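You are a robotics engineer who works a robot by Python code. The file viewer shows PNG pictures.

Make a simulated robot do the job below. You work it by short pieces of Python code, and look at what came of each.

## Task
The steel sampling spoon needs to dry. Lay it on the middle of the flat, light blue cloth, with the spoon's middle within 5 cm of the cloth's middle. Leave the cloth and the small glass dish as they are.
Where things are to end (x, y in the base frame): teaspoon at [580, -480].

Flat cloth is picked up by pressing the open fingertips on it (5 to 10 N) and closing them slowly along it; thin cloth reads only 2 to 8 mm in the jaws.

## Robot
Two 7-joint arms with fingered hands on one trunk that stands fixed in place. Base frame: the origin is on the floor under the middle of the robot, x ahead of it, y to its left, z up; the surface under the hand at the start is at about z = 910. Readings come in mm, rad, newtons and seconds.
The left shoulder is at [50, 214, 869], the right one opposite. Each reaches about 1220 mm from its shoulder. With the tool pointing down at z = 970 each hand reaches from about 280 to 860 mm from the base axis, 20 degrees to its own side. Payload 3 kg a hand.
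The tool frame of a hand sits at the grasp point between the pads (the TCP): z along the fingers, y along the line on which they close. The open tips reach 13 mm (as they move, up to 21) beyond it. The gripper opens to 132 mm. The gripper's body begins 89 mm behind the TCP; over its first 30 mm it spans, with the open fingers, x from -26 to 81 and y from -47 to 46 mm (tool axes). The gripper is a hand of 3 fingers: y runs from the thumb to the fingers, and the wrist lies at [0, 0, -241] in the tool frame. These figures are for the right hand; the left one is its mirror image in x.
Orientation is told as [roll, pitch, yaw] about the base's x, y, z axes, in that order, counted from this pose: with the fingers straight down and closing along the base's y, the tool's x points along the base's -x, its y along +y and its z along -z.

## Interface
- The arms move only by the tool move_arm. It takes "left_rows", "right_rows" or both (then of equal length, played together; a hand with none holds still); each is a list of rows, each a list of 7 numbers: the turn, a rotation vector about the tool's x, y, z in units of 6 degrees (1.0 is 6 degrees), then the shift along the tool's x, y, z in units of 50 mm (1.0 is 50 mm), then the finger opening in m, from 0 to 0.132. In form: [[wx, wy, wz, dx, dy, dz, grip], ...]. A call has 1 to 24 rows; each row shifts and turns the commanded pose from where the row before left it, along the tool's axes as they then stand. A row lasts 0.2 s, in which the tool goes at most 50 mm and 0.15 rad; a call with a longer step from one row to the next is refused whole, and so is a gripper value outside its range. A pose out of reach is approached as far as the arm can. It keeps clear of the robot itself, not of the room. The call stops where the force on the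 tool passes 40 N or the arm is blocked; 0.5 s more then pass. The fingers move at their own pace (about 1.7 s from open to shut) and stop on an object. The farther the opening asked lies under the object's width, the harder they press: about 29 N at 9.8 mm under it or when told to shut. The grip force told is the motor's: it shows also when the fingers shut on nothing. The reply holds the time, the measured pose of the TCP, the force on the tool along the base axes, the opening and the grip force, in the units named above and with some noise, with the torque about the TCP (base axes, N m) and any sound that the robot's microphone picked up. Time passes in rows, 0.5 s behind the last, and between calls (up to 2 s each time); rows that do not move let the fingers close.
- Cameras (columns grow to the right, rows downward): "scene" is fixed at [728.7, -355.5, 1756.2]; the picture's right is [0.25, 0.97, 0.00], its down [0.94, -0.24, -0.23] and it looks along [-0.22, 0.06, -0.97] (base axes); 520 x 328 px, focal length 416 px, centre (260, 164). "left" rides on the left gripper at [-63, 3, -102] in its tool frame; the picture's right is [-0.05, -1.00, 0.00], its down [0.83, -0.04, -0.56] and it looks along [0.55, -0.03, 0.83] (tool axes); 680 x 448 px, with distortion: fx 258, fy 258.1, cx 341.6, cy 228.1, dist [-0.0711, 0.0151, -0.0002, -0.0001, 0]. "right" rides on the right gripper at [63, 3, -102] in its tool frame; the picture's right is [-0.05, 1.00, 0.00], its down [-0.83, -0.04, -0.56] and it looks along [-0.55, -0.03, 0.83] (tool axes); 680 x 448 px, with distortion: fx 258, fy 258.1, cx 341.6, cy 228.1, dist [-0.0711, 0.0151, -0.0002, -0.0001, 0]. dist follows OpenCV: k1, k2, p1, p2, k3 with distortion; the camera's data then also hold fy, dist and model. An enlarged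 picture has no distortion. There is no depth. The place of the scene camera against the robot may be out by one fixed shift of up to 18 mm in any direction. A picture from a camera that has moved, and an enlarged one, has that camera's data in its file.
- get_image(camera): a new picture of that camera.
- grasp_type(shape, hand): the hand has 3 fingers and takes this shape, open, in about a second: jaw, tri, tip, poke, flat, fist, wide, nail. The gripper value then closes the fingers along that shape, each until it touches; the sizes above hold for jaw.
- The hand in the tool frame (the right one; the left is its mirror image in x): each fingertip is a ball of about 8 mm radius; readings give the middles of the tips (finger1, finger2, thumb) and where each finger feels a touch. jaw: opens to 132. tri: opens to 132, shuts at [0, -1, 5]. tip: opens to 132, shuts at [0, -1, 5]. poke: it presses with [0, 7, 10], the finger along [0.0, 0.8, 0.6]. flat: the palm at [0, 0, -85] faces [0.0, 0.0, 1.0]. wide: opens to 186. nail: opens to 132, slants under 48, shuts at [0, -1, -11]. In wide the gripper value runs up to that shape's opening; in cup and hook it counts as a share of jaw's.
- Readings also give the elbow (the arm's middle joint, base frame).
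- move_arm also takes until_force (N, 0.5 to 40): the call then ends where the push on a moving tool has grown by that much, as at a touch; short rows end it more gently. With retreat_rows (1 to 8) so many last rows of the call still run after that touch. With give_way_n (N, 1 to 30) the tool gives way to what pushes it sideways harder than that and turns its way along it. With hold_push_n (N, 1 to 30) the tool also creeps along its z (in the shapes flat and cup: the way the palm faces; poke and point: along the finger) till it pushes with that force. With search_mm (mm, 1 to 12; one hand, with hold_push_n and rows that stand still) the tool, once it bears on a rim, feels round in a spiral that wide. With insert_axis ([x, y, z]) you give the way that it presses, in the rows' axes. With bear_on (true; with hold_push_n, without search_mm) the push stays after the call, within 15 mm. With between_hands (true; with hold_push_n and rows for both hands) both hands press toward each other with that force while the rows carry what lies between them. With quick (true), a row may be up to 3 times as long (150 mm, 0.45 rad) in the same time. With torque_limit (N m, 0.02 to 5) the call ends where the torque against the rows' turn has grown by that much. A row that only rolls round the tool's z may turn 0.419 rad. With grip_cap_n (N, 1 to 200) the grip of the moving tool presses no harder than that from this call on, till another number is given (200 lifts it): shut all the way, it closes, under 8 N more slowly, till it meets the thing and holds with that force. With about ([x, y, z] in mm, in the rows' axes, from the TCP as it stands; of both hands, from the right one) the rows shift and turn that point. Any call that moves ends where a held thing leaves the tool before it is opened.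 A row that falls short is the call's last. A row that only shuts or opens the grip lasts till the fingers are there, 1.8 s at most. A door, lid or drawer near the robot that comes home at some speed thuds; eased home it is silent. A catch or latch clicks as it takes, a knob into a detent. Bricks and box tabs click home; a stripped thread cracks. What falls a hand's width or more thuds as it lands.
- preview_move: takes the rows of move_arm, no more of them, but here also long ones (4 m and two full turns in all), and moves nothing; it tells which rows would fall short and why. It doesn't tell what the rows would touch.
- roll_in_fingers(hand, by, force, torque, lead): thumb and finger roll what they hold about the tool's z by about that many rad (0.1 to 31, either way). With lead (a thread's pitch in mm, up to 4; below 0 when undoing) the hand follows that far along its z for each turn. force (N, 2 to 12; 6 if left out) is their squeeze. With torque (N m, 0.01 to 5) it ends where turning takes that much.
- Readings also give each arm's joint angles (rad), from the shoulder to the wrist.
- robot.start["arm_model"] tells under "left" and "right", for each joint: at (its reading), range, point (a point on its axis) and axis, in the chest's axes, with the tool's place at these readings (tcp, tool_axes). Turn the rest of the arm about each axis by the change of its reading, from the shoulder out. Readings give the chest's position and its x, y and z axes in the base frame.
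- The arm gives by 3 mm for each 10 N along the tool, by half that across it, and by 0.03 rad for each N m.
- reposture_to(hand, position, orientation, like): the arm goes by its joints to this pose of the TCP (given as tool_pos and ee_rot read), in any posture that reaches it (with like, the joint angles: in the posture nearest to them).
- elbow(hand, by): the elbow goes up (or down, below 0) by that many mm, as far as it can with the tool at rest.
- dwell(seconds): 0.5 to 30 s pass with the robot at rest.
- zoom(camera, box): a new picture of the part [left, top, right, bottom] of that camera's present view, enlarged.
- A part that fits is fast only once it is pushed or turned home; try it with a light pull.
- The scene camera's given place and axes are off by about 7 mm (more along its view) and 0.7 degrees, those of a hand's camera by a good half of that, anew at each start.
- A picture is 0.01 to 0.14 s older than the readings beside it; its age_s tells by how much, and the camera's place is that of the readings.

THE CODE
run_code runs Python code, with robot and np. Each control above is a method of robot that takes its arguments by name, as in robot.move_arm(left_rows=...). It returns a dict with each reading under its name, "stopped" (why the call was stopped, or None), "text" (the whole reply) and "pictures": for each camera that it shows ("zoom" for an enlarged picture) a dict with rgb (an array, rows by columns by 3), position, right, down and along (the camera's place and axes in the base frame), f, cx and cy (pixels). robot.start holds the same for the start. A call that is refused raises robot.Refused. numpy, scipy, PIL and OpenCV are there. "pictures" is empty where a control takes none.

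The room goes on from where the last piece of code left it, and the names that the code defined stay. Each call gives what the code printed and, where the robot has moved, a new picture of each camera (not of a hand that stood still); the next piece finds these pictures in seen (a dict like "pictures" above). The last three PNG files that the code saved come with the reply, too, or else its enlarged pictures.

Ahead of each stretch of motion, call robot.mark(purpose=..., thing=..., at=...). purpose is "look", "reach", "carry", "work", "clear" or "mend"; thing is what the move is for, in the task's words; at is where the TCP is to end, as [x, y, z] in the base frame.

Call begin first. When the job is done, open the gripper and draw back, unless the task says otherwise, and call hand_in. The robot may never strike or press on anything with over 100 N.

Request:
begin()

```text
The code runs in /workdir/runs/start0.
clock: 0.0
left_tool_pos: [532.4, -21.2, 1100.7]
left_ee_rot: [0.0, 0.0, -0.488]
left_force: [-0.1, -0.6, -0.2]
left_ft_torque: [-0.01, -0.01, 0.0]
left_opening: 132.0
left_grip_force: 0.0
left_shape: jaw
left_fingertips: [[-11.6, 74.2, 4.7], [12.4, 74.4, 5.6], [-0.5, -75.5, 4.1]]
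left_joint angles: [-0.384, 0.124, -0.047, 0.293, 0.089, 0.532, 1.504]
left_elbow: [308.0, 78.7, 1441.1]
right_tool_pos: [415.0, -473.9, 1179.5]
right_ee_rot: [-0.001, 0.002, -0.485]
right_force: [-0.2, -0.1, -0.3]
right_ft_torque: [0.02, -0.02, -0.01]
right_opening: 131.8
right_grip_force: 0.0
right_shape: jaw
right_fingertips: [[12.3, 74.2, 5.0], [-12.0, 73.5, 5.3], [-0.5, -75.2, 4.0]]
right_joint angles: [0.696, 0.049, -0.047, 0.309, 0.096, 0.585, -1.749]
right_elbow: [219.8, -318.2, 1490.2]
chest position: [-0.7, 0.9, 953.2]
chest axes: [[1.0, 0.0, 0.0], [0.0, 1.0, 0.0], [0.0, 0.0, 1.0]]
at 0 s; pictures: scene, right, left
```

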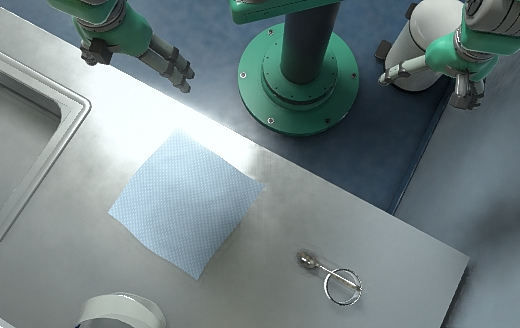

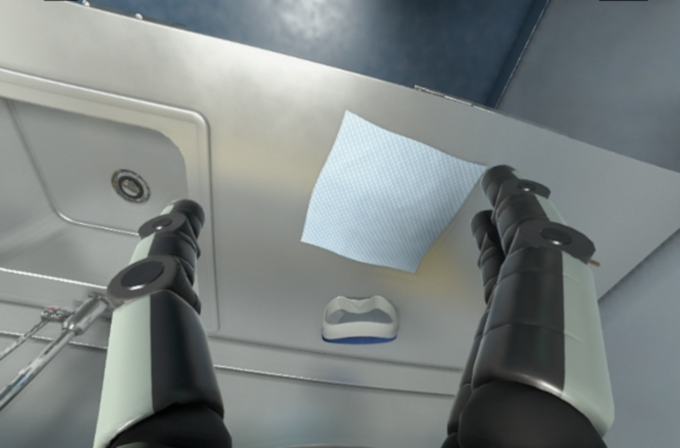

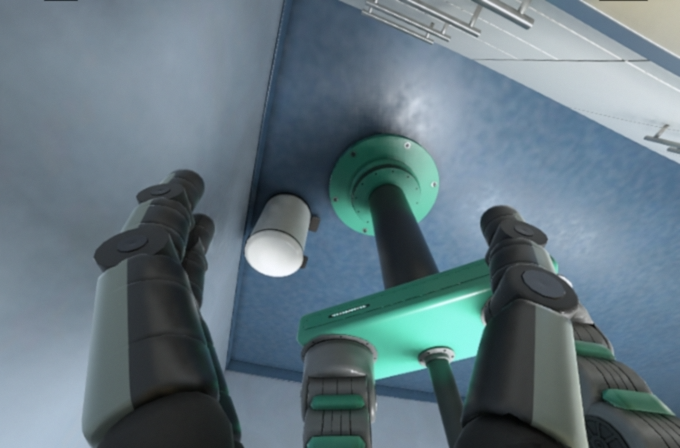

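```python
print(robot.start.keys())
for k,v in robot.start['pictures'].items():
    print(k,{a:b for a,b in v.items() if a!='rgb'})
z=robot.zoom(camera='scene',box=[285,235,375,315])
print({a:b for a,b in z['pictures']['zoom'].items() if a!='rgb'}, z['pictures']['zoom']['rgb'].shape)
z2=robot.zoom(camera='scene',box=[90,110,290,300])
print(robot.start['arm_model'])
```

```text
dict_keys(['stopped', 'text', 'clock', 'left_tool_pos', 'left_ee_rot', 'left_force', 'left_ft_torque', 'left_opening', 'left_grip_force', 'left_shape', 'left_fingertips', 'left_joint angles', 'left_elbow', 'right_tool_pos', 'right_ee_rot', 'right_force', 'right_ft_torque', 'right_opening', 'right_grip_force', 'right_shape', 'right_fingertips', 'right_joint angles', 'right_elbow', 'chest position', 'chest axes', 'pictures', 'arm_model'])
scene {'position': array([ 728.7, -355.5, 1756.2]), 'right': array([0.2509, 0.968 , 0.    ]), 'down': array([ 0.9431, -0.2444, -0.2252]), 'along': array([-0.218 ,  0.0565, -0.9743]), 'f': 416.1, 'cx': 260.0, 'cy': 164.0, 'age_s': 0.02}
right {'position': array([ 362.6, -442.3, 1280.6]), 'right': array([0.5138, 0.8579, 0.0018]), 'down': array([ 0.7129, -0.4281,  0.5554]), 'along': array([ 0.4773, -0.2841, -0.8316]), 'f': 258.0, 'cx': 341.6, 'cy': 228.1, 'fy': 258.1, 'dist': array([-0.0711,  0.0151, -0.0002, -0.0001,  0.    ]), 'model': 'radial', 'age_s': 0.039}
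left {'position': array([ 589.4,  -48.1, 1202.8]), 'right': array([-4.209e-01, -9.071e-01,  9.000e-04]), 'down': array([-0.7542,  0.3505,  0.5552]), 'along': array([-0.5039,  0.2331, -0.8316]), 'f': 258.0, 'cx': 341.6, 'cy': 228.1, 'fy': 258.1, 'dist': array([-0.0711,  0.0151, -0.0002, -0.0001,  0.    ]), 'model': 'radial', 'age_s': 0.018}
{'position': array([ 728.7, -355.5, 1756.2]), 'right': array([0.2509, 0.968 , 0.    ]), 'down': array([ 0.9431, -0.2444, -0.2252]), 'along': array([-0.218 ,  0.0565, -0.9743]), 'f': 1706.2, 'cx': -27.0, 'cy': -291.1, 'age_s': 0.02} (328, 520, 3)
{'left': {'at': [-0.38345, 0.12339, -0.04782, 0.29269, 0.08901, 0.53285, 1.5043], 'range': [[-2.46091, 2.46091], [-0.41888, 0.64577], [-0.62832, 0.62832], [-0.29671, 0.64577], [-2.86234, 2.86234], [-0.68068, 0.68068], [-3.00197, 3.00197]], 'point': [[50.0, 213.8, -85.0], [75.8, 203.3, 148.6], [125.3, 179.5, 289.8], [308.3, 79.0, 486.8], [377.4, 48.0, 488.9], [532.8, -21.4, 388.8], [532.8, -21.5, 328.8]], 'axis': [[0.0, 0.0, 1.0], [1.1223, 2.7822, 0.0], [-1.7291, 0.6975, 0.7237], [1.6175, 3.6411, 0.3555], [-0.9125, 0.4081, -0.0278], [1.2247, 2.7386, 0.0001], [-0.0002, 0.0, 1.0]], 'slides': [False, False, False, False, False, False, False], 'tcp': [532.9, -21.5, 147.4], 'tool_axes': [[-0.8837, 0.468, -0.0002], [0.468, 0.8837, 0.0001], [0.0002, 0.0, -1.0]]}, 'right': {'at': [0.69691, 0.04922, -0.0473, 0.3091, 0.09529, 0.58538, -1.74917], 'range': [[-2.46091, 2.46091], [-0.41888, 0.64577], [-0.62832, 0.62832], [-0.29671, 0.64577], [-2.86234, 2.86234], [-0.68068, 0.68068], [-3.00197, 3.00197]], 'point': [[50.0, -213.7, -85.0], [58.6, -220.9, 151.1], [78.0, -232.5, 300.8], [218.9, -319.0, 533.3], [277.4, -364.9, 547.3], [415.9, -473.6, 466.7], [415.8, -473.6, 406.7]], 'axis': [[0.0, 0.0, -1.0], [1.9257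, 2.3003, 0.0], [1.5169, -1.2698, -0.2944], [2.5134, 3.0891, -0.3742], [0.7732, -0.6068, 0.1843], [1.8521, 2.36, -0.0003], [-0.0001, -0.0001, -1.0]], 'slides': [False, False, False, False, False, False, False], 'tcp': [415.8, -473.6, 225.3], 'tool_axes': [[-0.8837, 0.468, 0.0], [0.468, 0.8837, -0.0001], [-0.0001, -0.0001, -1.0]]}}
at 0 s; pictures: 002_zoom.png, 003_zoom.png
```

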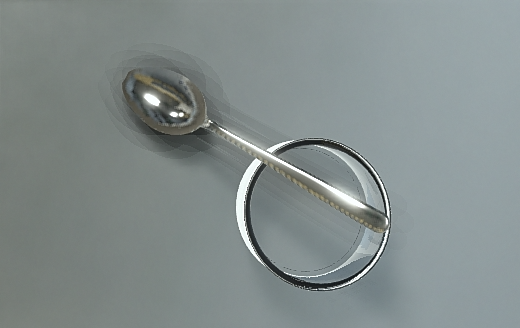

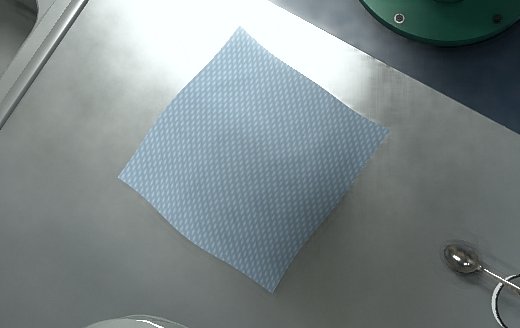

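```python
import cv2
from PIL import Image
def ray(p,u,v):
    if 'dist' in p and p.get('dist') is not None:
        K=np.array([[p['f'],0,p['cx']],[0,p.get('fy',p['f']),p['cy']],[0,0,1]])
        x,y=cv2.undistortPoints(np.array([[[u,v]]],float),K,np.array(p['dist']))[0,0]
    else:
        x=(u-p['cx'])/p['f']; y=(v-p['cy'])/p.get('fy',p['f'])
    d=np.array(p['along'])+x*np.array(p['right'])+y*np.array(p['down'])
    return np.array(p['position']),d/np.linalg.norm(d)
def onz(p,u,v,z):
    o,d=ray(p,u,v); return o+d*(z-o[2])/d[2]
def proj(p,P):
    q=np.array(P,float)-p['position']; c=np.array([q@p['right'],q@p['down'],q@p['along']])
    if p.get('dist') is not None:
        K=np.array([[p['f'],0,p['cx']],[0,p.get('fy',p['f']),p['cy']],[0,0,1]])
        return cv2.projectPoints(c[None],np.zeros(3),np.zeros(3),K,np.array(p['dist']))[0][0,0]
    return np.array([p['cx']+p['f']*c[0]/c[2],p['cy']+p['f']*c[1]/c[2]])
def tri(*rs):
    A=np.zeros((3,3));b=np.zeros(3)
    for o,d in rs:
        M=np.eye(3)-np.outer(d,d);A+=M;b+=M@o
    P=np.linalg.solve(A,b)
    return P,[np.linalg.norm(np.cross(P-o,d)) for o,d in rs]
np.set_printoptions(precision=1,suppress=True)
Z1=z['pictures']['zoom'];Z2=z2['pictures']['zoom']
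S=robot.start['pictures']['scene'];R0=robot.start['pictures']['right'];L0=robot.start['pictures']['left']
for n,uv in dict(tip=(124,78),neck=(208,124),rim1=(266,157),end=(388,226),dishc=(317,214),dishL=(244,214),dishR=(391,214)).items():
    print(n,[onz(Z1,*uv,h) for h in (910,930,950)])
cs=[(240,26),(390,129),(273,293),(118,178)]
cr=[(346,110),(487,167),(415,272),(301,241)]
for a,b in zip(cs,cr):
    print(onz(Z2,*a,910),onz(R0,*b,910),tri(ray(Z2,*a),ray(R0,*b)))
z3=robot.zoom(camera='scene',box=[315,255,375,315])
z4=robot.zoom(camera='right',box=[540,200,680,310])
z5=robot.zoom(camera='scene',box=[285,235,345,285])
```

```text
tip [array([ 735.5, -281.6,  910. ]), array([ 735.3, -283.4,  930. ]), array([ 735.2, -285.1,  950. ])]
neck [array([ 766.5, -248.3,  910. ]), array([ 765.6, -250.8,  930. ]), array([ 764.7, -253.4,  950. ])]
rim1 [array([ 788.3, -225.7,  910. ]), array([ 786.9, -228.7,  930. ]), array([ 785.5, -231.8,  950. ])]
end [array([ 833.3, -178.7,  910. ]), array([ 830.8, -182.8,  930. ]), array([ 828.3, -187. ,  950. ])]
dishc [array([ 819.6, -209.7,  910. ]), array([ 817.4, -213.2,  930. ]), array([ 815.3, -216.6,  950. ])]
dishL [array([ 810.8, -243.4,  910. ]), array([ 808.9, -246.1,  930. ]), array([ 807. , -248.7,  950. ])]
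dishR [array([ 828.4, -175.6,  910. ]), array([ 826.1, -179.9,  930. ]), array([ 823.7, -184.1,  950. ])]
[ 413.2 -453.5  910. ] [ 415.4 -466.3  910. ] (array([ 414.4, -459.7,  912. ]), [np.float64(6.464422898784082), np.float64(6.464422898784056)])
[ 584.6 -306.8  910. ] [ 593.4 -320.9  910. ] (array([ 588.2, -314.7,  915.1]), [np.float64(8.06757720858183), np.float64(8.067577208581815)])
[ 734.1 -483.4  910. ] [ 738.8 -498.4  910. ] (array([ 734.1, -490.4,  913.5]), [np.float64(7.439833569708894), np.float64(7.439833569708836)])
[ 560.9 -631.5  910. ] [ 561.7 -645.5  910. ] (array([ 559.7, -636.2,  914.6]), [np.float64(6.161826370122762), np.float64(6.161826370122653)])
at 0 s; pictures: 004_zoom.png, 005_zoom.png, 006_zoom.png
```

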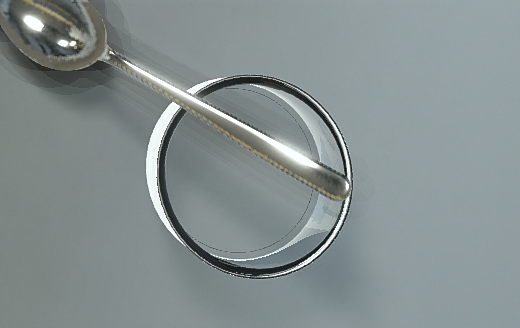

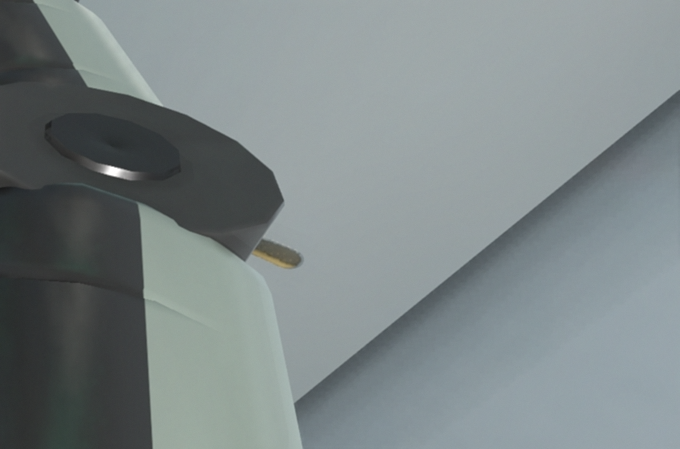

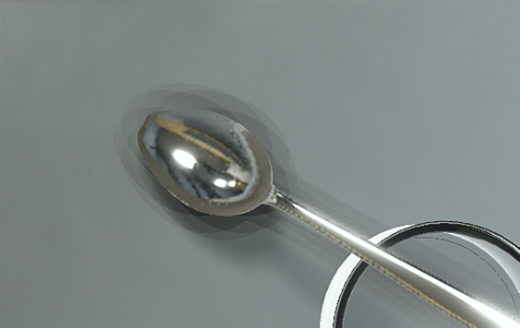

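```python
Z3=z3['pictures']['zoom'];Z4=z4['pictures']['zoom'];Z5=z5['pictures']['zoom']
print(tri(ray(Z3,349,191),ray(Z4,301,263)))
S2=dict(Z3);S2['position']=Z3['position']+np.array([3,-14,0])
print(tri(ray(S2,349,191),ray(Z4,301,263)))
for h in (910,920,930,940,950,960,970):
    print(h,onz(Z3,349,191,h),onz(Z4,301,263,h))
print(proj(R0,[817,-227,930]),proj(R0,[735,-295,915]),proj(R0,[766,-264,915]))
Image.fromarray(Z3['rgb']).resize((1560,984),Image.BICUBIC).save('a.png')
Image.fromarray(Z5['rgb']).resize((1560,984),Image.BICUBIC).save('b.png')
```

```text
(array([ 828.2, -200.7,  974.5]), [np.float64(9.175750677481096), np.float64(9.175750677481217)])
(array([ 828.8, -208.1,  974.7]), [np.float64(2.188945656607458), np.float64(2.1889456566075656)])
910 [ 833.  -178.4  910. ] [ 927.8 -161.2  910. ]
920 [ 831.8 -180.5  920. ] [ 912.5 -168.8  920. ]
930 [ 830.5 -182.6  930. ] [ 897.3 -176.4  930. ]
940 [ 829.3 -184.7  940. ] [ 882. -184.  940.]
950 [ 828.1 -186.8  950. ] [ 866.8 -191.6  950. ]
960 [ 826.8 -188.9  960. ] [ 851.5 -199.2  960. ]
970 [ 825.6 -191.   970. ] [ 836.3 -206.7  970. ]
[570.1 248.3] [521.4 227.7] [541.3 232.6]
at 0 s; pictures: a.png, b.png
```

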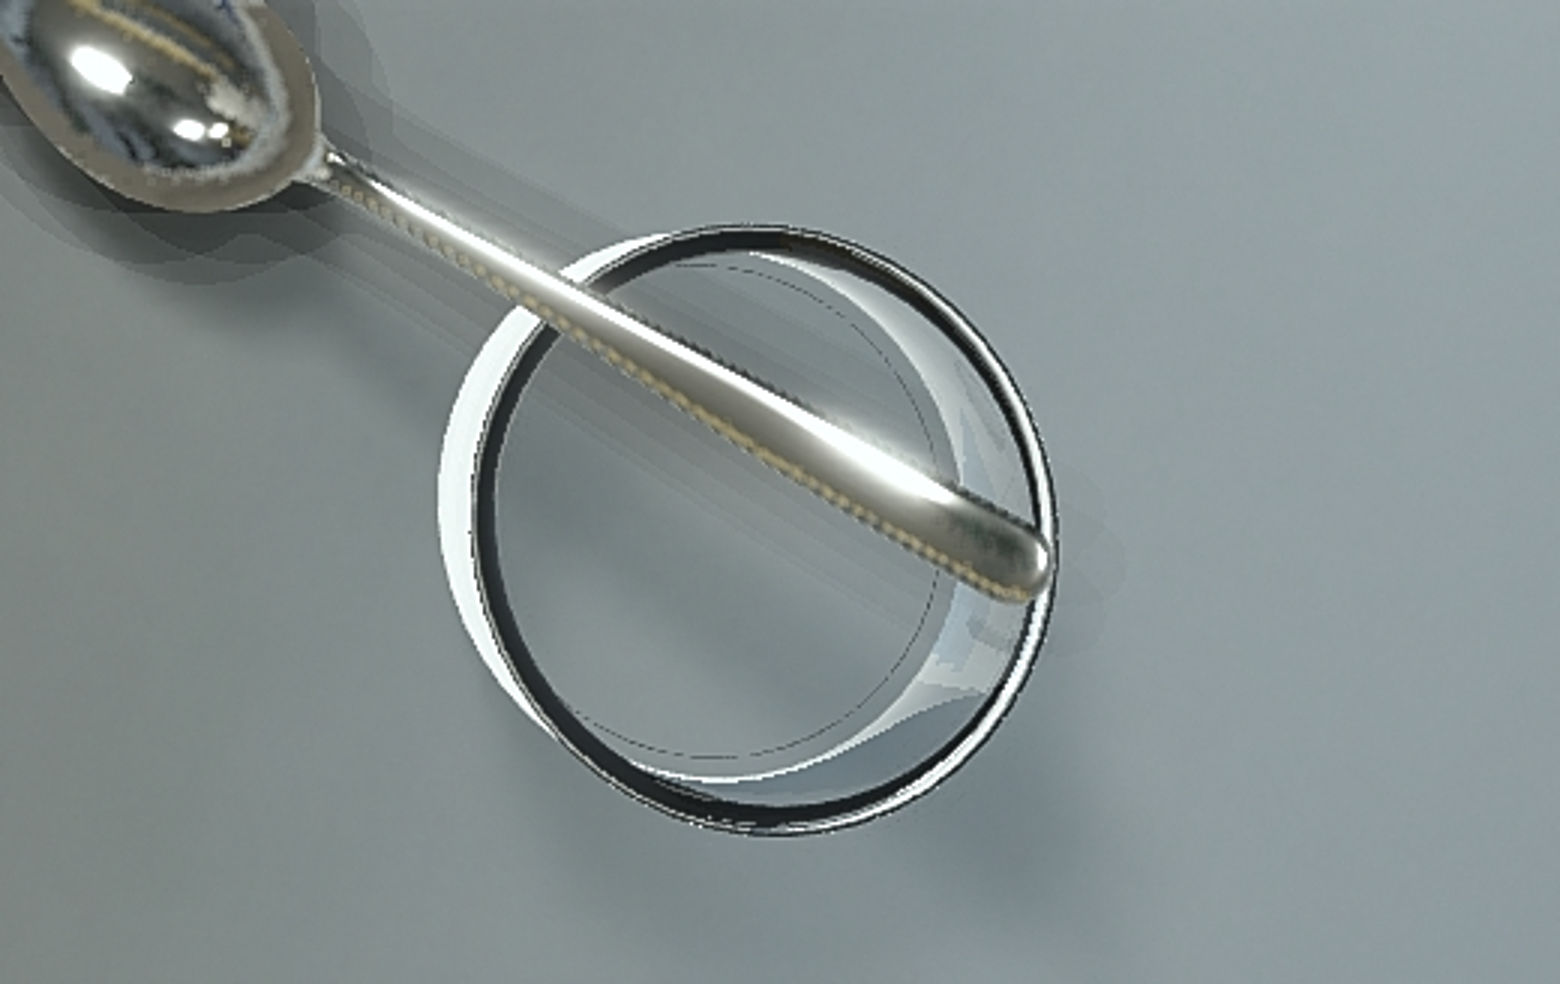

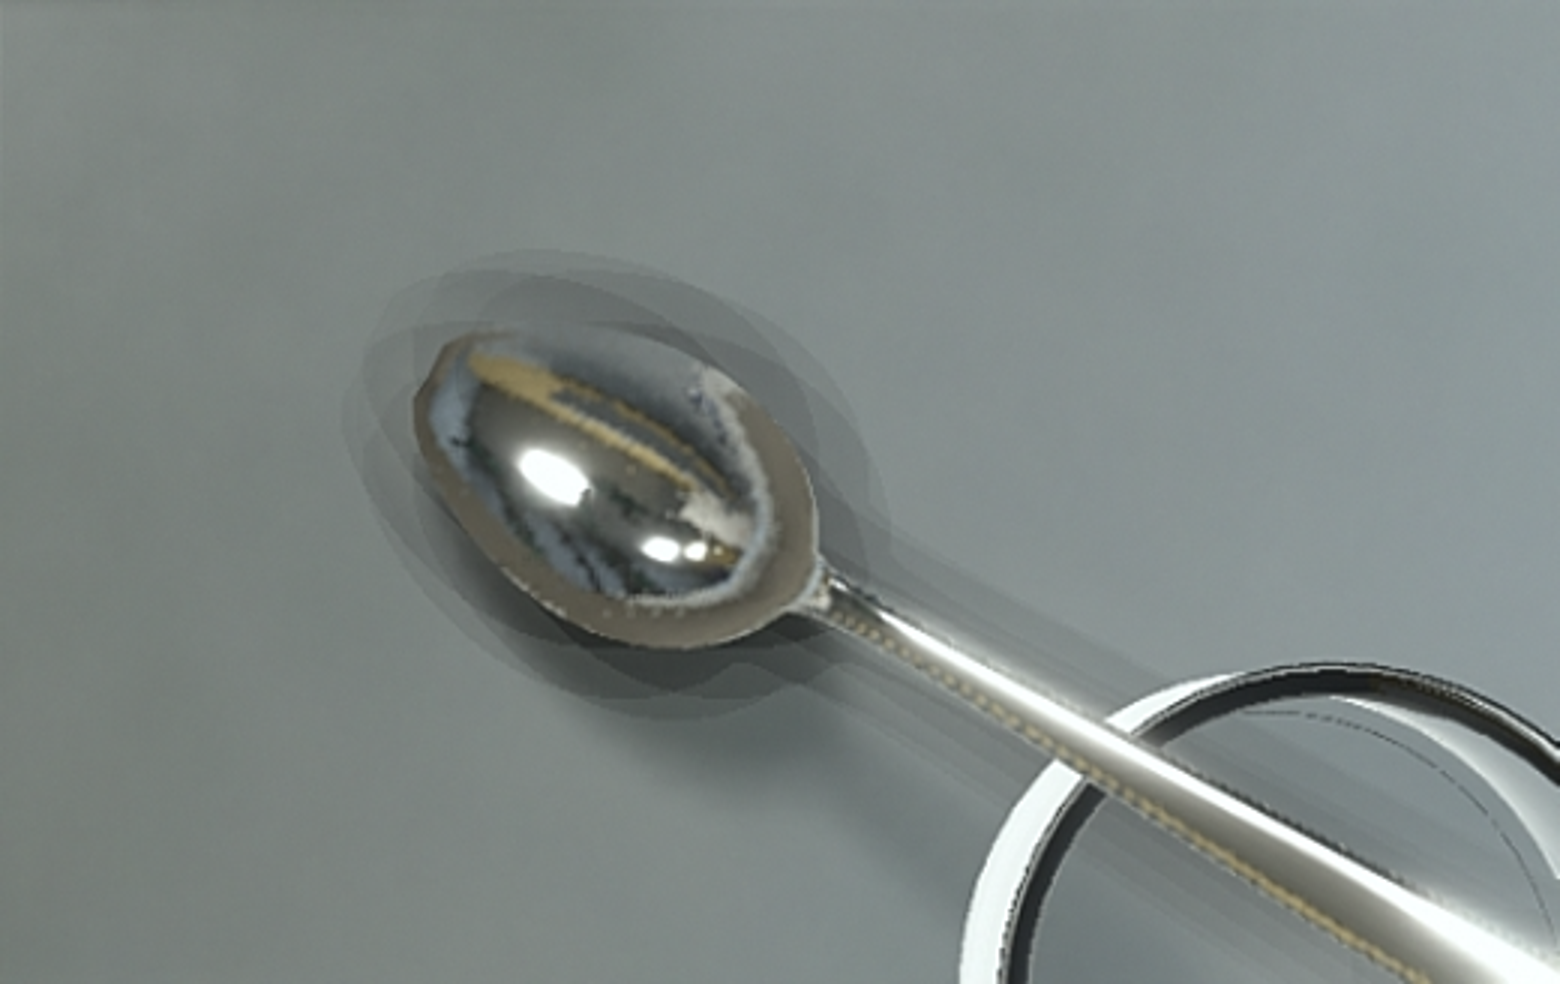

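```python
from scipy.spatial.transform import Rotation as Rot, Slerp
R00=np.diag([-1.,1,-1])
def Rof(rpy): return Rot.from_euler('xyz',rpy).as_matrix()@R00
def rpy_of(R): return Rot.from_matrix(R@R00).as_euler('xyz')
def Rgrasp(yaw,tilt):
    u=np.array([np.cos(yaw),np.sin(yaw),0]);k=np.array([0,0,1.])
    x=-(np.cos(tilt)*u+np.sin(tilt)*k); zz=np.sin(tilt)*u-np.cos(tilt)*k
    return np.column_stack([x,np.cross(zz,x),zz])
def rows_from(p,R,poses):
    rows=[]
    for (q,Q,g) in poses:
        w=Rot.from_matrix(R.T@Q).as_rotvec()/np.radians(6); d=R.T@(q-p)/50
        rows.append([*map(float,w),*map(float,d),float(g)]); p,R=q,Q
    return rows
def ease(n): 
    t=np.arange(1,n+1)/n; return 0.5-0.5*np.cos(np.pi*t)
def slerp(A,B,s): return A@Rot.from_rotvec(Rot.from_matrix(A.T@B).as_rotvec()*s).as_matrix()
def bez(P,s):
    P=[np.array(a,float) for a in P]
    while len(P)>1: P=[a*(1-s)+b*s for a,b in zip(P[:-1],P[1:])]
    return P[0]
def pose(r): return np.array(r['right_tool_pos'],float),Rof(r['right_ee_rot'])
def chk(rows):
    a=np.array(rows);return np.linalg.norm(a[:,:3],axis=1).max()*np.radians(6),np.linalg.norm(a[:,3:6],axis=1).max()*50
p0,Rs=pose(robot.start)
print(Rs.round(3).tolist())
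yaw=np.arctan2(88,92);tilt=np.radians(24)
Rg=Rgrasp(yaw,tilt); G=np.array([811,-219,964.])
pre=G-90*Rg[:,2]
print(pre,rpy_of(Rg).round(3).tolist())
poses=[(bez([p0,(p0+pre)/2+[0,0,25],pre],s),slerp(Rs,Rg,s),0.132+(0.036-0.132)*s) for s in ease(17)]
rows=rows_from(p0,Rs,poses);print(chk(rows))
print(robot.preview_move(right_rows=rows)['text'])
Rp=Rgrasp(yaw-0.6,0.0)
r2=rows_from(p0,Rs,[(pre,Rg,0.036),(G,Rg,0.036),(G+[0,0,60],Rg,0.0),(np.array([610,-470,980.]),Rp,0.0),(np.array([610,-470,922.]),Rp,0.0)])
print(robot.preview_move(right_rows=r2)['text'])
```

```text
[[-0.885, 0.466, -0.002], [0.466, 0.885, 0.0], [0.002, -0.001, -1.0]]
[ 784.5 -244.3 1046.2] [-0.0, -0.419, 0.763]
(np.float64(0.1207246673217949), np.float64(41.983963253235665))
every row is in reach
right fingertips at the last pose, as now bent (base frame): [[729.0, -197.0, 1037.0], [744.0, -182.0, 1047.0], [839.0, -298.0, 1043.0]]
every row is in reach
right fingertips at the last pose, as now bent (base frame): [[588.0, -399.0, 917.0], [611.0, -395.0, 917.0], [623.0, -544.0, 918.0]]
at 0 s; pictures: scene
```

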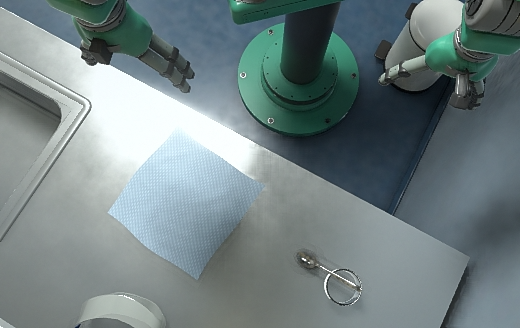

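```python
robot.mark(purpose='reach',thing='steel sampling spoon',at=[float(a) for a in pre])
r=robot.move_arm(right_rows=rows)
print(r['text'])
cmd=(pre.copy(),Rg.copy())
```

```text
clock: 3.9
left_tool_pos: [532.4, -21.2, 1100.7]
left_ee_rot: [0.0, 0.0, -0.488]
left_force: [0.3, 0.9, -0.1]
left_ft_torque: [-0.01, 0.01, 0.0]
left_opening: 132.0
left_grip_force: 0.0
left_shape: jaw
left_fingertips: [[-11.6, 74.2, 4.7], [12.4, 74.4, 5.6], [-0.5, -75.5, 4.1]]
left_joint angles: [-0.384, 0.124, -0.047, 0.293, 0.089, 0.532, 1.504]
left_elbow: [305.6, 76.7, 1439.9]
right_tool_pos: [785.1, -243.9, 1045.5]
right_ee_rot: [-0.004, -0.419, 0.766]
right_force: [0.1, 0.4, -0.1]
right_ft_torque: [-0.02, 0.0, -0.01]
right_opening: 34.4
right_grip_force: 0.2
right_shape: jaw
right_fingertips: [[12.3, 24.7, 4.7], [-12.9, 25.3, 5.2], [0.0, -25.5, 3.9]]
right_joint angles: [0.087, 0.248, 0.072, 0.204, 0.239, 0.445, -2.559]
right_elbow: [457.7, -292.4, 1352.1]
right joints allow a turn about the tool's z of: [5.585, -0.349]
chest position: [-0.7, 0.9, 953.2]
chest axes: [[1.0, 0.0, 0.0], [0.0, 1.0, 0.0], [0.0, 0.0, 1.0]]
at 4 s; pictures: scene, right
```

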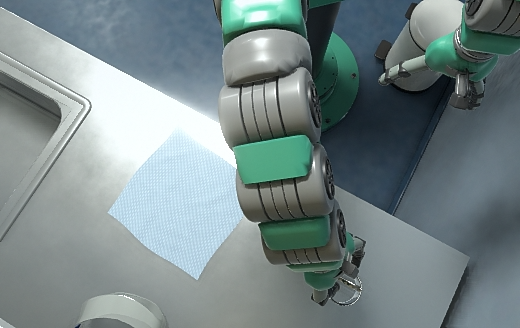

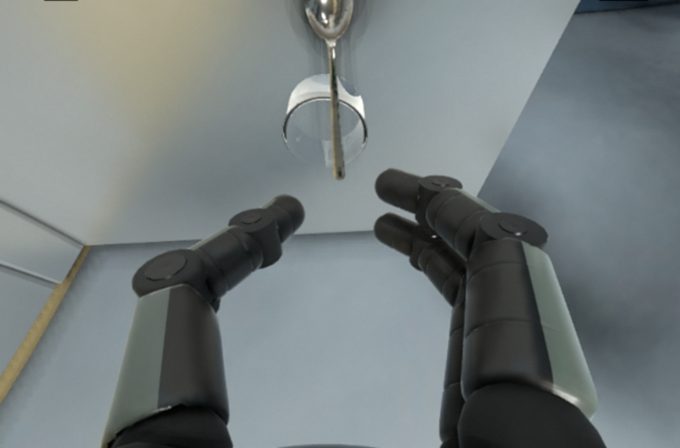

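```python
H1=seen['right']
z6=robot.zoom(camera='right',box=[260,60,400,200]);Z6=z6['pictures']['zoom']
z7=robot.zoom(camera='right',box=[270,0,390,100]);Z7=z7['pictures']['zoom']
z8=robot.zoom(camera='scene',box=[295,250,385,320]);Z8=z8['pictures']['zoom']
for Z in (H1,Z6,Z7): print({a:(np.round(b,3).tolist() if a!='model' else b) for a,b in Z.items() if a!='rgb'})
```

```text
{'position': [713.7, -309.8, 1113.6], 'right': [-0.657, 0.754, 0.015], 'down': [0.411, 0.341, 0.846], 'along': [0.632, 0.562, -0.534], 'f': 258.0, 'cx': 341.6, 'cy': 228.1, 'fy': 258.1, 'dist': [-0.071, 0.015, -0.0, -0.0, 0.0], 'model': 'radial', 'age_s': 0.029}
{'position': [713.7, -309.8, 1113.6], 'right': [-0.657, 0.754, 0.015], 'down': [0.411, 0.341, 0.846], 'along': [0.632, 0.562, -0.534], 'f': 793.8, 'cx': 377.2, 'cy': 535.5, 'age_s': 0.029}
{'position': [713.7, -309.8, 1113.6], 'right': [-0.657, 0.754, 0.015], 'down': [0.411, 0.341, 0.846], 'along': [0.632, 0.562, -0.534], 'f': 1046.3, 'cx': 389.7, 'cy': 977.2, 'age_s': 0.029}
at 4 s; pictures: 012_zoom.png, 013_zoom.png, 014_zoom.png
```

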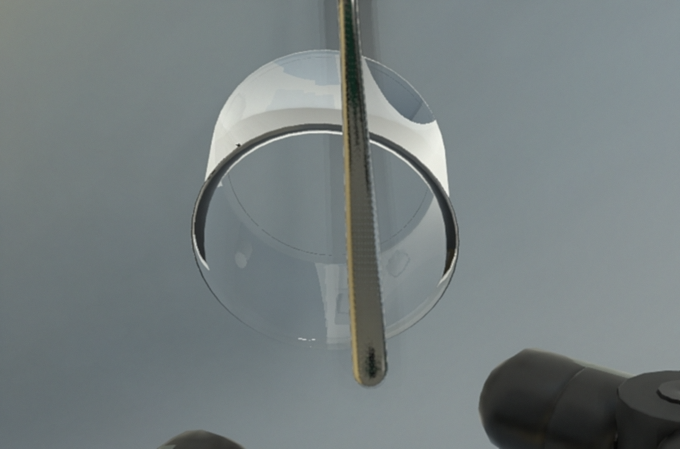

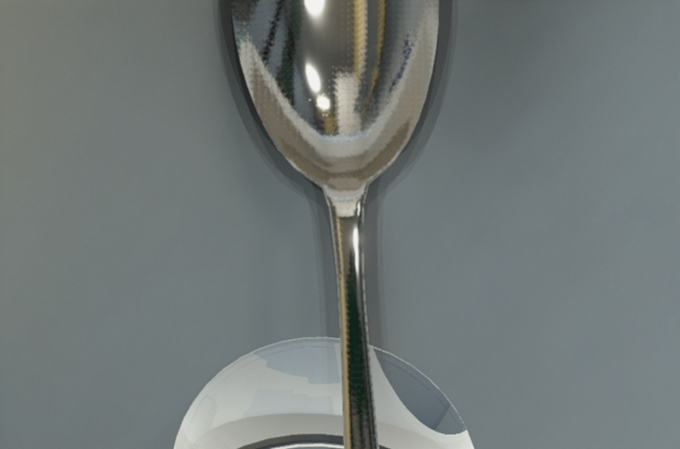

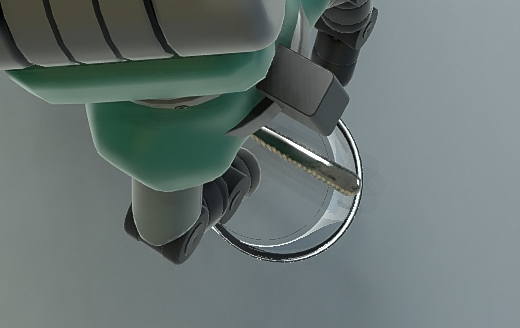

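```python
from scipy.optimize import least_squares
def fitc(P):
    P=np.array(P)[:,:2];A=np.c_[2*P,np.ones(len(P))];s=np.linalg.lstsq(A,(P**2).sum(1),rcond=None)[0]
    r=np.sqrt(s[2]+s[0]**2+s[1]**2);return s[:2],round(float(r),1),round(float(np.std(np.linalg.norm(P-s[:2],axis=1))),2)
rimH=[(192,230),(205,182),(240,146),(280,128),(320,123),(400,143),(440,180),(459,235),(448,283),(410,327),(310,347),(240,319),(205,277)]
baseH=[(216,120),(240,80),(280,56),(320,49),(385,67),(420,96),(437,121)]
rimS=[(473/3,520/3),(760/3,224/3),(1057/3,540/3),(780/3,836/3),(560/3,738/3),(975/3,745/3),(960/3,308/3)]
for h in (908,910,912): print('base',h,fitc([onz(Z6,*a,h) for a in baseH]))
for h in (935,940,945,950,955): print('rim',h,fitc([onz(Z6,*a,h) for a in rimH]),fitc([onz(Z3,*a,h) for a in rimS]))
print('end H1/R0',tri(ray(Z6,371,385),ray(Z4,302,263)))
print('end H1/S',tri(ray(Z6,371,385),ray(Z3,347,193)))
print('neck H1/S',tri(ray(Z7,346,190),ray(Z5,812/3,585/3)))
print('rimx H1/S',tri(ray(Z6,356,130),ray(Z3,565/3,295/3)))
for h in (920,925,930): print('neck',onz(Z7,346,190,h),onz(Z5,812/3,585/3,h))
for h in (940,945,950): print('rimx',onz(Z6,356,130,h),onz(Z3,565/3,295/3,h))
for h in (965,970,975): print('end',onz(Z6,371,385,h),onz(Z3,347,193,h),onz(Z4,302,263,h))
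# hand camera check with the fingertips
p1,R1=pose(r)
im=H1['rgb'].copy()
for t in r['right_fingertips']:
    P=p1+R1@np.array(t);uv=proj(H1,P);d=(P-H1['position'])@H1['along'];print(uv,P)
    cv2.circle(im,(int(round(uv[0])),int(round(uv[1]))),int(round(8*258/d)),(255,0,0),1)
Image.fromarray(im[120:300,220:480]).resize((1300,900),Image.BICUBIC).save('a.png')
```

```text
base 908 (array([ 821.8, -229.7]), 32.8, 0.2)
base 910 (array([ 820.7, -230.5]), 32.5, 0.2)
base 912 (array([ 819.7, -231.3]), 32.1, 0.2)
rim 935 (array([ 826. , -226.1]), 35.5, 0.19) (array([ 816.7, -213.7]), 33.8, 0.22)
rim 940 (array([ 822.8, -228.4]), 34.5, 0.19) (array([ 816.1, -214.6]), 33.6, 0.22)
rim 945 (array([ 819.7, -230.8]), 33.5, 0.18) (array([ 815.6, -215.4]), 33.4, 0.22)
rim 950 (array([ 816.6, -233.1]), 32.5, 0.18) (array([ 815.1, -216.3]), 33.2, 0.22)
rim 955 (array([ 813.4, -235.5]), 31.5, 0.17) (array([ 814.5, -217.2]), 33.0, 0.22)
end H1/R0 (array([ 822.4, -213.8,  979. ]), [np.float64(0.5146133109209023), np.float64(0.5146133109209264)])
end H1/S (array([ 831.3, -196.5,  962.9]), [np.float64(7.531042885792663), np.float64(7.5310428857927345)])
neck H1/S (array([ 767.6, -258.3,  924.5]), [np.float64(7.690634742244036), np.float64(7.690634742243974)])
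rimx H1/S (array([ 789.9, -236. ,  938.2]), [np.float64(7.907570701407088), np.float64(7.907570701406992)])
neck [ 771.7 -264.5  920. ] [ 764.8 -250.6  920. ]
neck [ 770.2 -265.7  925. ] [ 764.6 -251.2  925. ]
neck [ 768.7 -266.8  930. ] [ 764.4 -251.9  930. ]
rimx [ 792.7 -243.7  940. ] [ 785.9 -229.3  940. ]
rimx [ 790.5 -245.6  945. ] [ 785.5 -230.1  945. ]
rimx [ 788.2 -247.5  950. ] [ 785.2 -230.9  950. ]
end [ 833.5 -204.6  965. ] [ 826.7 -190.8  965. ] [ 844.1 -202.6  965. ]
end [ 829.4 -208.1  970. ] [ 826.1 -191.8  970. ] [ 836.5 -206.4  970. ]
end [ 825.4 -211.6  975. ] [ 825.4 -192.9  975. ] [ 828.9 -210.2  975. ]
[399.1 184.2] [ 761.3 -232.5 1036.1]
[396.6 230.1] [ 777.6 -216.  1045.9]
[291.7 213.6] [ 803.9 -261.2 1042. ]
at 4 s; pictures: a.png
```

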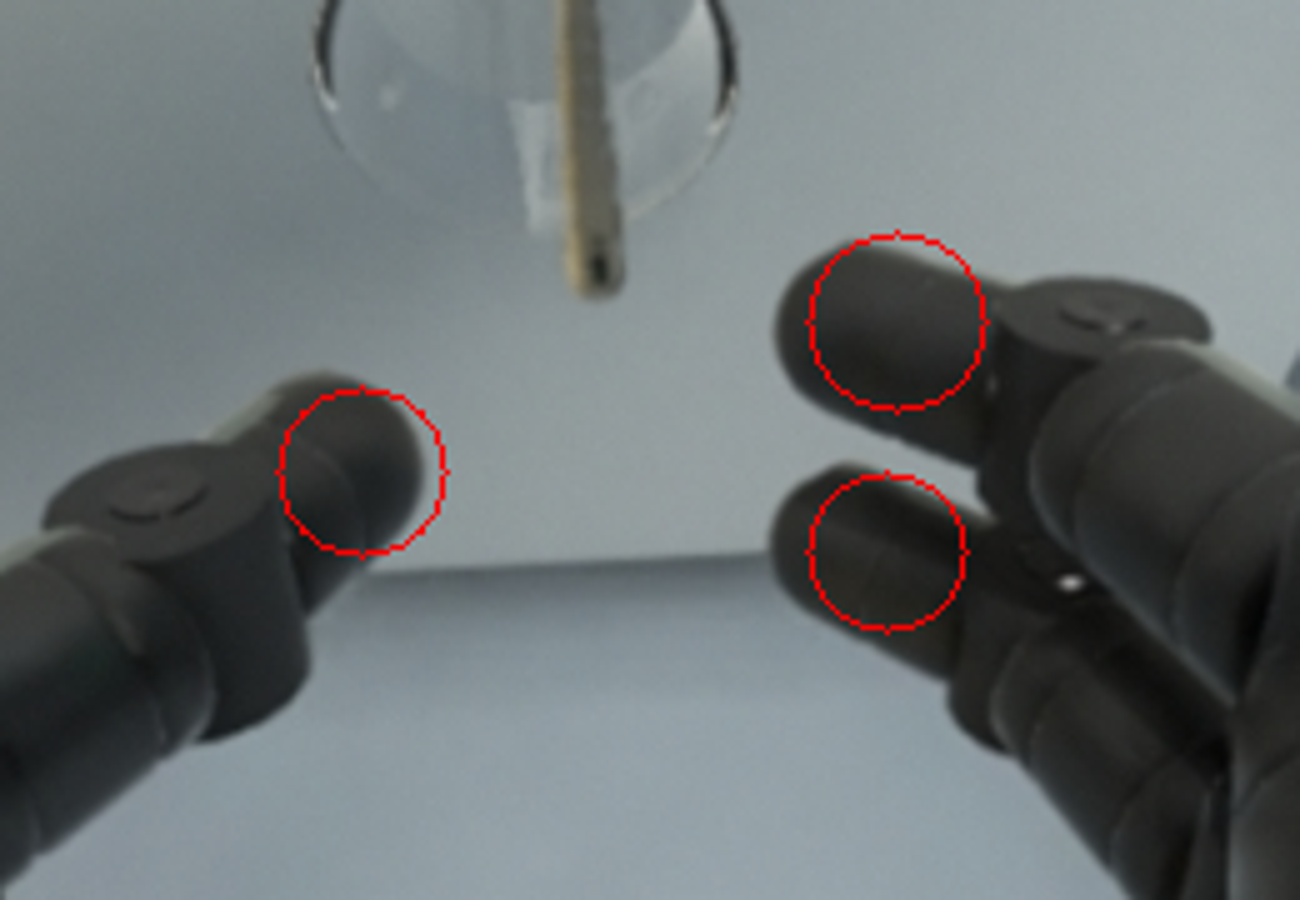

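```python
A=np.array([790,-245.8,945.5]);B=np.array([830.8,-207,968.5])
hd=(B-A)/np.linalg.norm(B-A)
Rg=Rgrasp(0.762,np.radians(21.5))
Hc=A+38*hd+3.0*Rg[:,1]
G=Hc-3.5*Rg[:,2]
pre2=G-28*Rg[:,2]
print(Hc,G,pre2)
robot.mark(purpose='reach',thing='steel sampling spoon',at=[float(a) for a in G])
poses=[(cmd[0]+(pre2-cmd[0])*s,slerp(cmd[1],Rg,s),0.036+(0.022-0.036)*s) for s in ease(6)]
rows=rows_from(*cmd,poses);print(chk(rows))
r2=robot.move_arm(right_rows=rows)
cmd=(pre2.copy(),Rg.copy())
print({k:v for k,v in r2.items() if k.startswith('right') or k=='stopped'})
z9=robot.zoom(camera='right',box=[260,70,420,260]);Z9=z9['pictures']['zoom']
z10=robot.zoom(camera='right',box=[290,140,390,240]);Z10=z10['pictures']['zoom']
```

```text
[ 813.4 -219.4  959.9] [ 812.5 -220.3  963.1] [ 805.1 -227.4  989.2]
(np.float64(0.010912292679897094), np.float64(15.735940272313531))
{'stopped': None, 'right_tool_pos': [805.7, -227.3, 987.7], 'right_ee_rot': [-0.006, -0.373, 0.764], 'right_force': [1.0, 0.2, 0.1], 'right_ft_torque': [0.01, 0.01, -0.04], 'right_opening': 20.7, 'right_grip_force': 0.0, 'right_shape': 'jaw', 'right_fingertips': [[12.3, 19.3, 5.1], [-12.5, 19.4, 4.9], [-0.2, -20.3, 3.9]], 'right_joint angles': [0.072, 0.279, 0.052, 0.201, 0.234, 0.424, -2.534], 'right_elbow': [486.0, -279.1, 1318.5], "right joints allow a turn about the tool's z of": [5.411, -0.349]}
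at 6 s; pictures: scene, right, 016_zoom.png, 017_zoom.png
```

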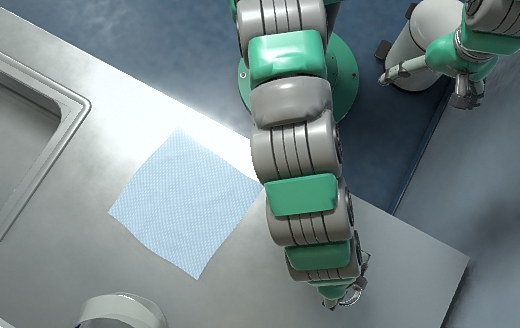

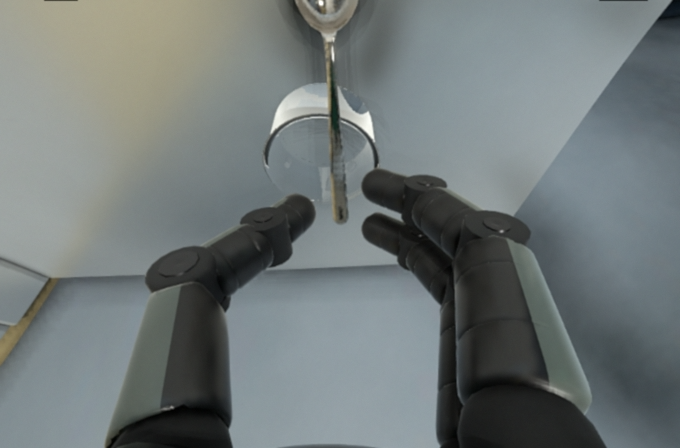

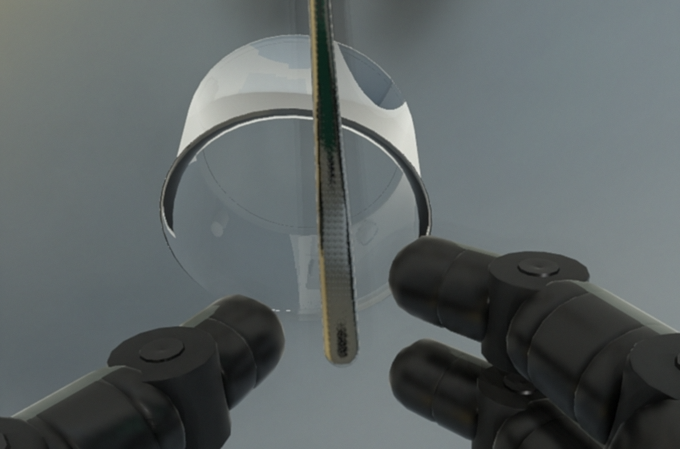

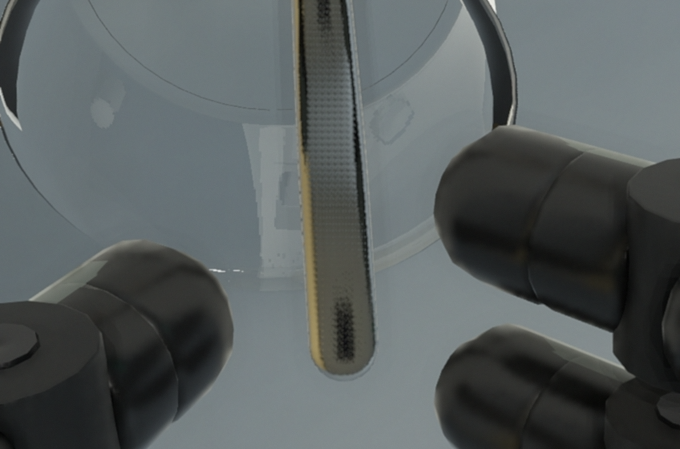

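```python
H2=seen['right'];p2,R2=pose(r2)
tool=lambda P:R2.T@(np.array(P)-p2)
E,e=tri(ray(Z6,371,386),ray(Z10,345,379));print('end',E,e,tool(E))
E3,e=tri(ray(Z6,371,386),ray(Z10,345,379),ray(Z4,303,263));print('end3',E3,e,tool(E3))
X,e=tri(ray(Z6,356,124),ray(Z9,327,111));print('rimx',X,e,tool(X))
N,e=tri(ray(Z7,346,190),ray(H2,329,35));print('neck',N,e,tool(N))
rim2=[(161,208),(176,160),(210,128),(250,112),(290,108),(370,128),(410,163),(431,215),(175,260),(285,311)]
base2=[(193,98),(220,62),(255,42),(295,34),(350,49),(385,73),(407,102)]
for h in (906,908,910,912): print('base',h,fitc([onz(Z6,*a,h) for a in baseH]),fitc([onz(Z9,*a,h) for a in base2]))
for h in (938,941,944,947): print('rim',h,fitc([onz(Z6,*a,h) for a in rimH]),fitc([onz(Z9,*a,h) for a in rim2]))
for h in (964,967,970,973): print('end',h,onz(Z6,371,386,h),onz(Z10,345,379,h),tool(onz(Z10,345,379,h)))
for h in (943,946): print('rimx',h,tool(onz(Z9,327,114,h)))
# finger edges in tool frame at z=5
def ontoolz(p,u,v,zz):
    o,d=ray(p,u,v);o=tool(o);d=R2.T@d;return o+d*(zz-o[2])/d[2]
print(ontoolz(Z10,233,330,4),ontoolz(Z10,434,210,5),ontoolz(Z10,435,395,5))
for zz in (26,29,32,35): print(zz,[ontoolz(Z10,*a,zz) for a in [(294,10),(353,10),(300,170),(366,170),(309,340),(378,340),(345,379)]])
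```

```text
end [ 832.9 -204.7  965.9] [np.float64(0.3002227491312882), np.float64(0.3002227491314342)] [-24.9  -2.3  33.2]
end3 [ 822.8 -213.4  977.7] [np.float64(0.5885994322229637), np.float64(1.835209650464931), np.float64(1.4235142811734767)] [-16.8  -1.7  17.3]
rimx [ 816.6 -223.5  884.3] [np.float64(0.22740451896372468), np.float64(0.22740451896374284)] [ 27.9  -4.2 100.1]
neck [ 764.9 -269.3  941.5] [np.float64(0.36882528991026764), np.float64(0.3688252899101939)] [71.3 -2.  21.7]
base 906 (array([ 822.8, -228.9]), 33.1, 0.2) (array([ 821.3, -228.9]), 33.2, 0.21)
base 908 (array([ 821.8, -229.7]), 32.8, 0.2) (array([ 820.2, -229.7]), 32.8, 0.21)
base 910 (array([ 820.7, -230.5]), 32.5, 0.2) (array([ 819.1, -230.5]), 32.4, 0.2)
base 912 (array([ 819.7, -231.3]), 32.1, 0.2) (array([ 818. , -231.3]), 31.9, 0.2)
rim 938 (array([ 824.1, -227.5]), 34.9, 0.19) (array([ 822.5, -228.9]), 34.5, 0.75)
rim 941 (array([ 822.2, -228.9]), 34.3, 0.19) (array([ 820.3, -230.4]), 33.7, 0.73)
rim 944 (array([ 820.3, -230.3]), 33.7, 0.18) (array([ 818.2, -231.9]), 32.8, 0.71)
rim 947 (array([ 818.4, -231.7]), 33.1, 0.18) (array([ 816. , -233.5]), 32.0, 0.69)
end 964 [ 834.6 -203.6  964. ] [ 834.6 -202.8  964. ] [-26.6  -2.1  35.9]
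end 967 [ 832.1 -205.7  967. ] [ 831.5 -205.5  967. ] [-23.8  -1.9  31.6]
end 970 [ 829.7 -207.9  970. ] [ 828.3 -208.3  970. ] [-21.   -1.8  27.2]
end 973 [ 827.3 -210.   973. ] [ 825.2 -211.1  973. ] [-18.2  -1.6  22.9]
rimx 943 [38.8 -1.9 32.8]
rimx 946 [39.4 -1.7 29.4]
[  0.9 -12.6   4. ] [13.2  9.   5. ] [-9.3  8.9  5. ]
26 [array([28. , -4.7, 26. ]), array([27.7,  1.7, 26. ]), array([ 9.5, -5.5, 26. ]), array([ 9. ,  2.3, 26. ]), array([-13.9,  -6.1,  26. ]), array([-14.4,   2.9,  26. ]), array([-20.2,  -1.7,  26. ])]
29 [array([27.2, -4.9, 29. ]), array([26.8,  1.7, 29. ]), array([ 8.2, -5.7, 29. ]), array([ 7.8,  2.3, 29. ]), array([-15.7,  -6.3,  29. ]), array([-16.2,   2.9,  29. ]), array([-22.1,  -1.8,  29. ])]
32 [array([26.4, -5.1, 32. ]), array([26. ,  1.7, 32. ]), array([ 7. , -5.8, 32. ]), array([ 6.5,  2.3, 32. ]), array([-17.5,  -6.5,  32. ]), array([-18. ,   2.9,  32. ]), array([-24.1,  -1.9,  32. ])]
35 [array([25.6, -5.2, 35. ]), array([25.2,  1.6, 35. ]), array([ 5.7, -6. , 35. ]), array([ 5.3,  2.3, 35. ]), array([-19.3,  -6.7,  35. ]), array([-19.8,   2.9,  35. ]), array([-26.,  -2.,  35.])]
at 6 s; pictures: none, as the robot has not moved
```

```python
G=cmd[0]+27*Rg[:,2]
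robot.mark(purpose='reach',thing='steel sampling spoon',at=[float(a) for a in G])
poses=[(cmd[0]+(G-cmd[0])*s,Rg,0.022) for s in ease(5)]
r3=robot.move_arm(right_rows=rows_from(*cmd,poses),until_force=4)
show=lambda r:print({k:v for k,v in r.items() if k.startswith('right') or k in('stopped','clock')})
show(r3)
if r3['stopped'] is None:
    cmd=(G.copy(),Rg.copy())
    r4=robot.move_arm(right_rows=[[0,0,0,0,0,0,0.0]],grip_cap_n=14)
    print(r4['text'])
z11=robot.zoom(camera='right',box=[260,90,420,280])
```

```text
{'stopped': None, 'clock': 7.2, 'right_tool_pos': [815.2, -220.4, 963.4], 'right_ee_rot': [-0.003, -0.375, 0.764], 'right_force': [-0.4, 0.2, 0.7], 'right_ft_torque': [0.0, 0.01, -0.02], 'right_opening': 21.7, 'right_grip_force': 0.2, 'right_shape': 'jaw', 'right_fingertips': [[12.3, 19.3, 5.1], [-12.5, 19.4, 4.9], [-0.2, -20.3, 3.9]], 'right_joint angles': [0.061, 0.288, 0.051, 0.206, 0.241, 0.407, -2.538], 'right_elbow': [497.3, -275.2, 1299.5], "right joints allow a turn about the tool's z of": [5.411, -0.349]}
clock: 9.2
left_tool_pos: [532.4, -21.2, 1100.7]
left_ee_rot: [0.0, 0.0, -0.488]
left_force: [1.2, -0.3, 0.8]
left_mean force: [0.15, 0.12, 0.16]
left_ft_torque: [0.04, 0.02, 0.01]
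left_opening: 132.0
left_grip_force: 0.1
left_shape: jaw
left_fingertips: [[-11.6, 74.2, 4.7], [12.4, 74.4, 5.6], [-0.5, -75.5, 4.1]]
left_joint angles: [-0.384, 0.124, -0.047, 0.293, 0.089, 0.532, 1.504]
left_elbow: [305.6, 76.7, 1439.9]
right_tool_pos: [815.0, -220.5, 963.3]
right_ee_rot: [-0.003, -0.375, 0.764]
right_force: [-0.6, -0.2, 0.2]
right_mean force: [0.05, 0.05, 0.02]
right_ft_torque: [0.02, 0.01, 0.0]
right_opening: 0.0
right_grip_force: 14.1
right_shape: jaw
right_fingertips: [[11.2, 4.7, 4.8], [-11.9, 4.3, 4.6], [-0.2, -6.3, 2.0]]
right_joint angles: [0.061, 0.288, 0.051, 0.206, 0.241, 0.407, -2.538]
right_elbow: [497.3, -275.2, 1299.5]
right joints allow a turn about the tool's z of: [5.411, -0.349]
chest position: [-0.7, 0.9, 953.2]
chest axes: [[1.0, 0.0, 0.0], [0.0, 1.0, 0.0], [0.0, 0.0, 1.0]]
stopped in row 1 (right hand): the held thing left the tool; the commanded pose is now the measured one
at 9 s; pictures: scene, right, 021_zoom.png
```

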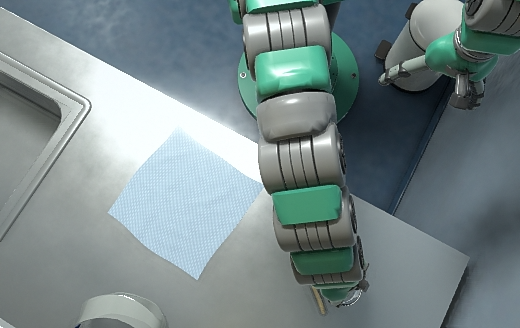

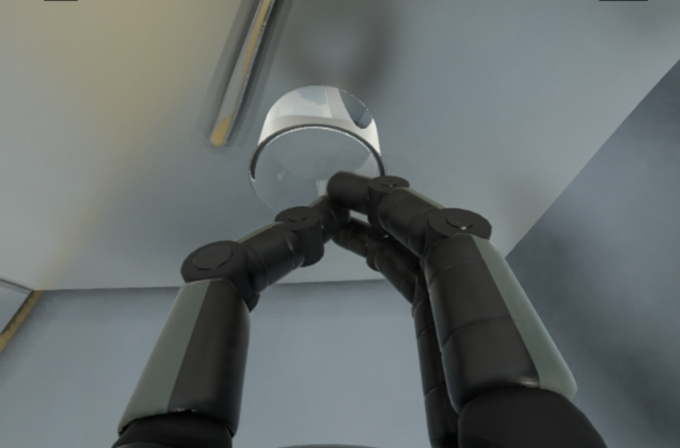

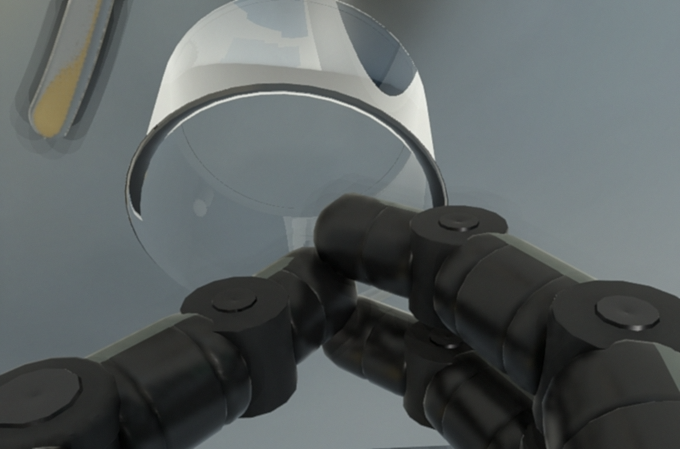

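```python
H3=seen['right'];S3=seen['scene']
z12=robot.zoom(camera='right',box=[170,0,330,160]);Z12=z12['pictures']['zoom']
z13=robot.zoom(camera='scene',box=[290,260,380,325]);Z13=z13['pictures']['zoom']
for uv in [(216,145),(240,75),(268,0)]: print(uv,onz(H3,*uv,912),onz(H3,*uv,920))
Z11=z11['pictures']['zoom']
print(fitc([onz(Z11,*a,944) for a in [(125,195),(150,132),(200,98),(275,84),(350,96),(410,132),(445,185)]]))
```

```text
(216, 145) [ 857.7 -276.2  912. ] [ 850.2 -276.7  920. ]
(240, 75) [ 811.8 -281.7  912. ] [ 807.3 -281.8  920. ]
(268, 0) [ 778.9 -285.3  912. ] [ 776.5 -285.1  920. ]
(array([ 818.9, -230.1]), 33.8, 0.06)
at 9 s; pictures: 023_zoom.png, 024_zoom.png
```

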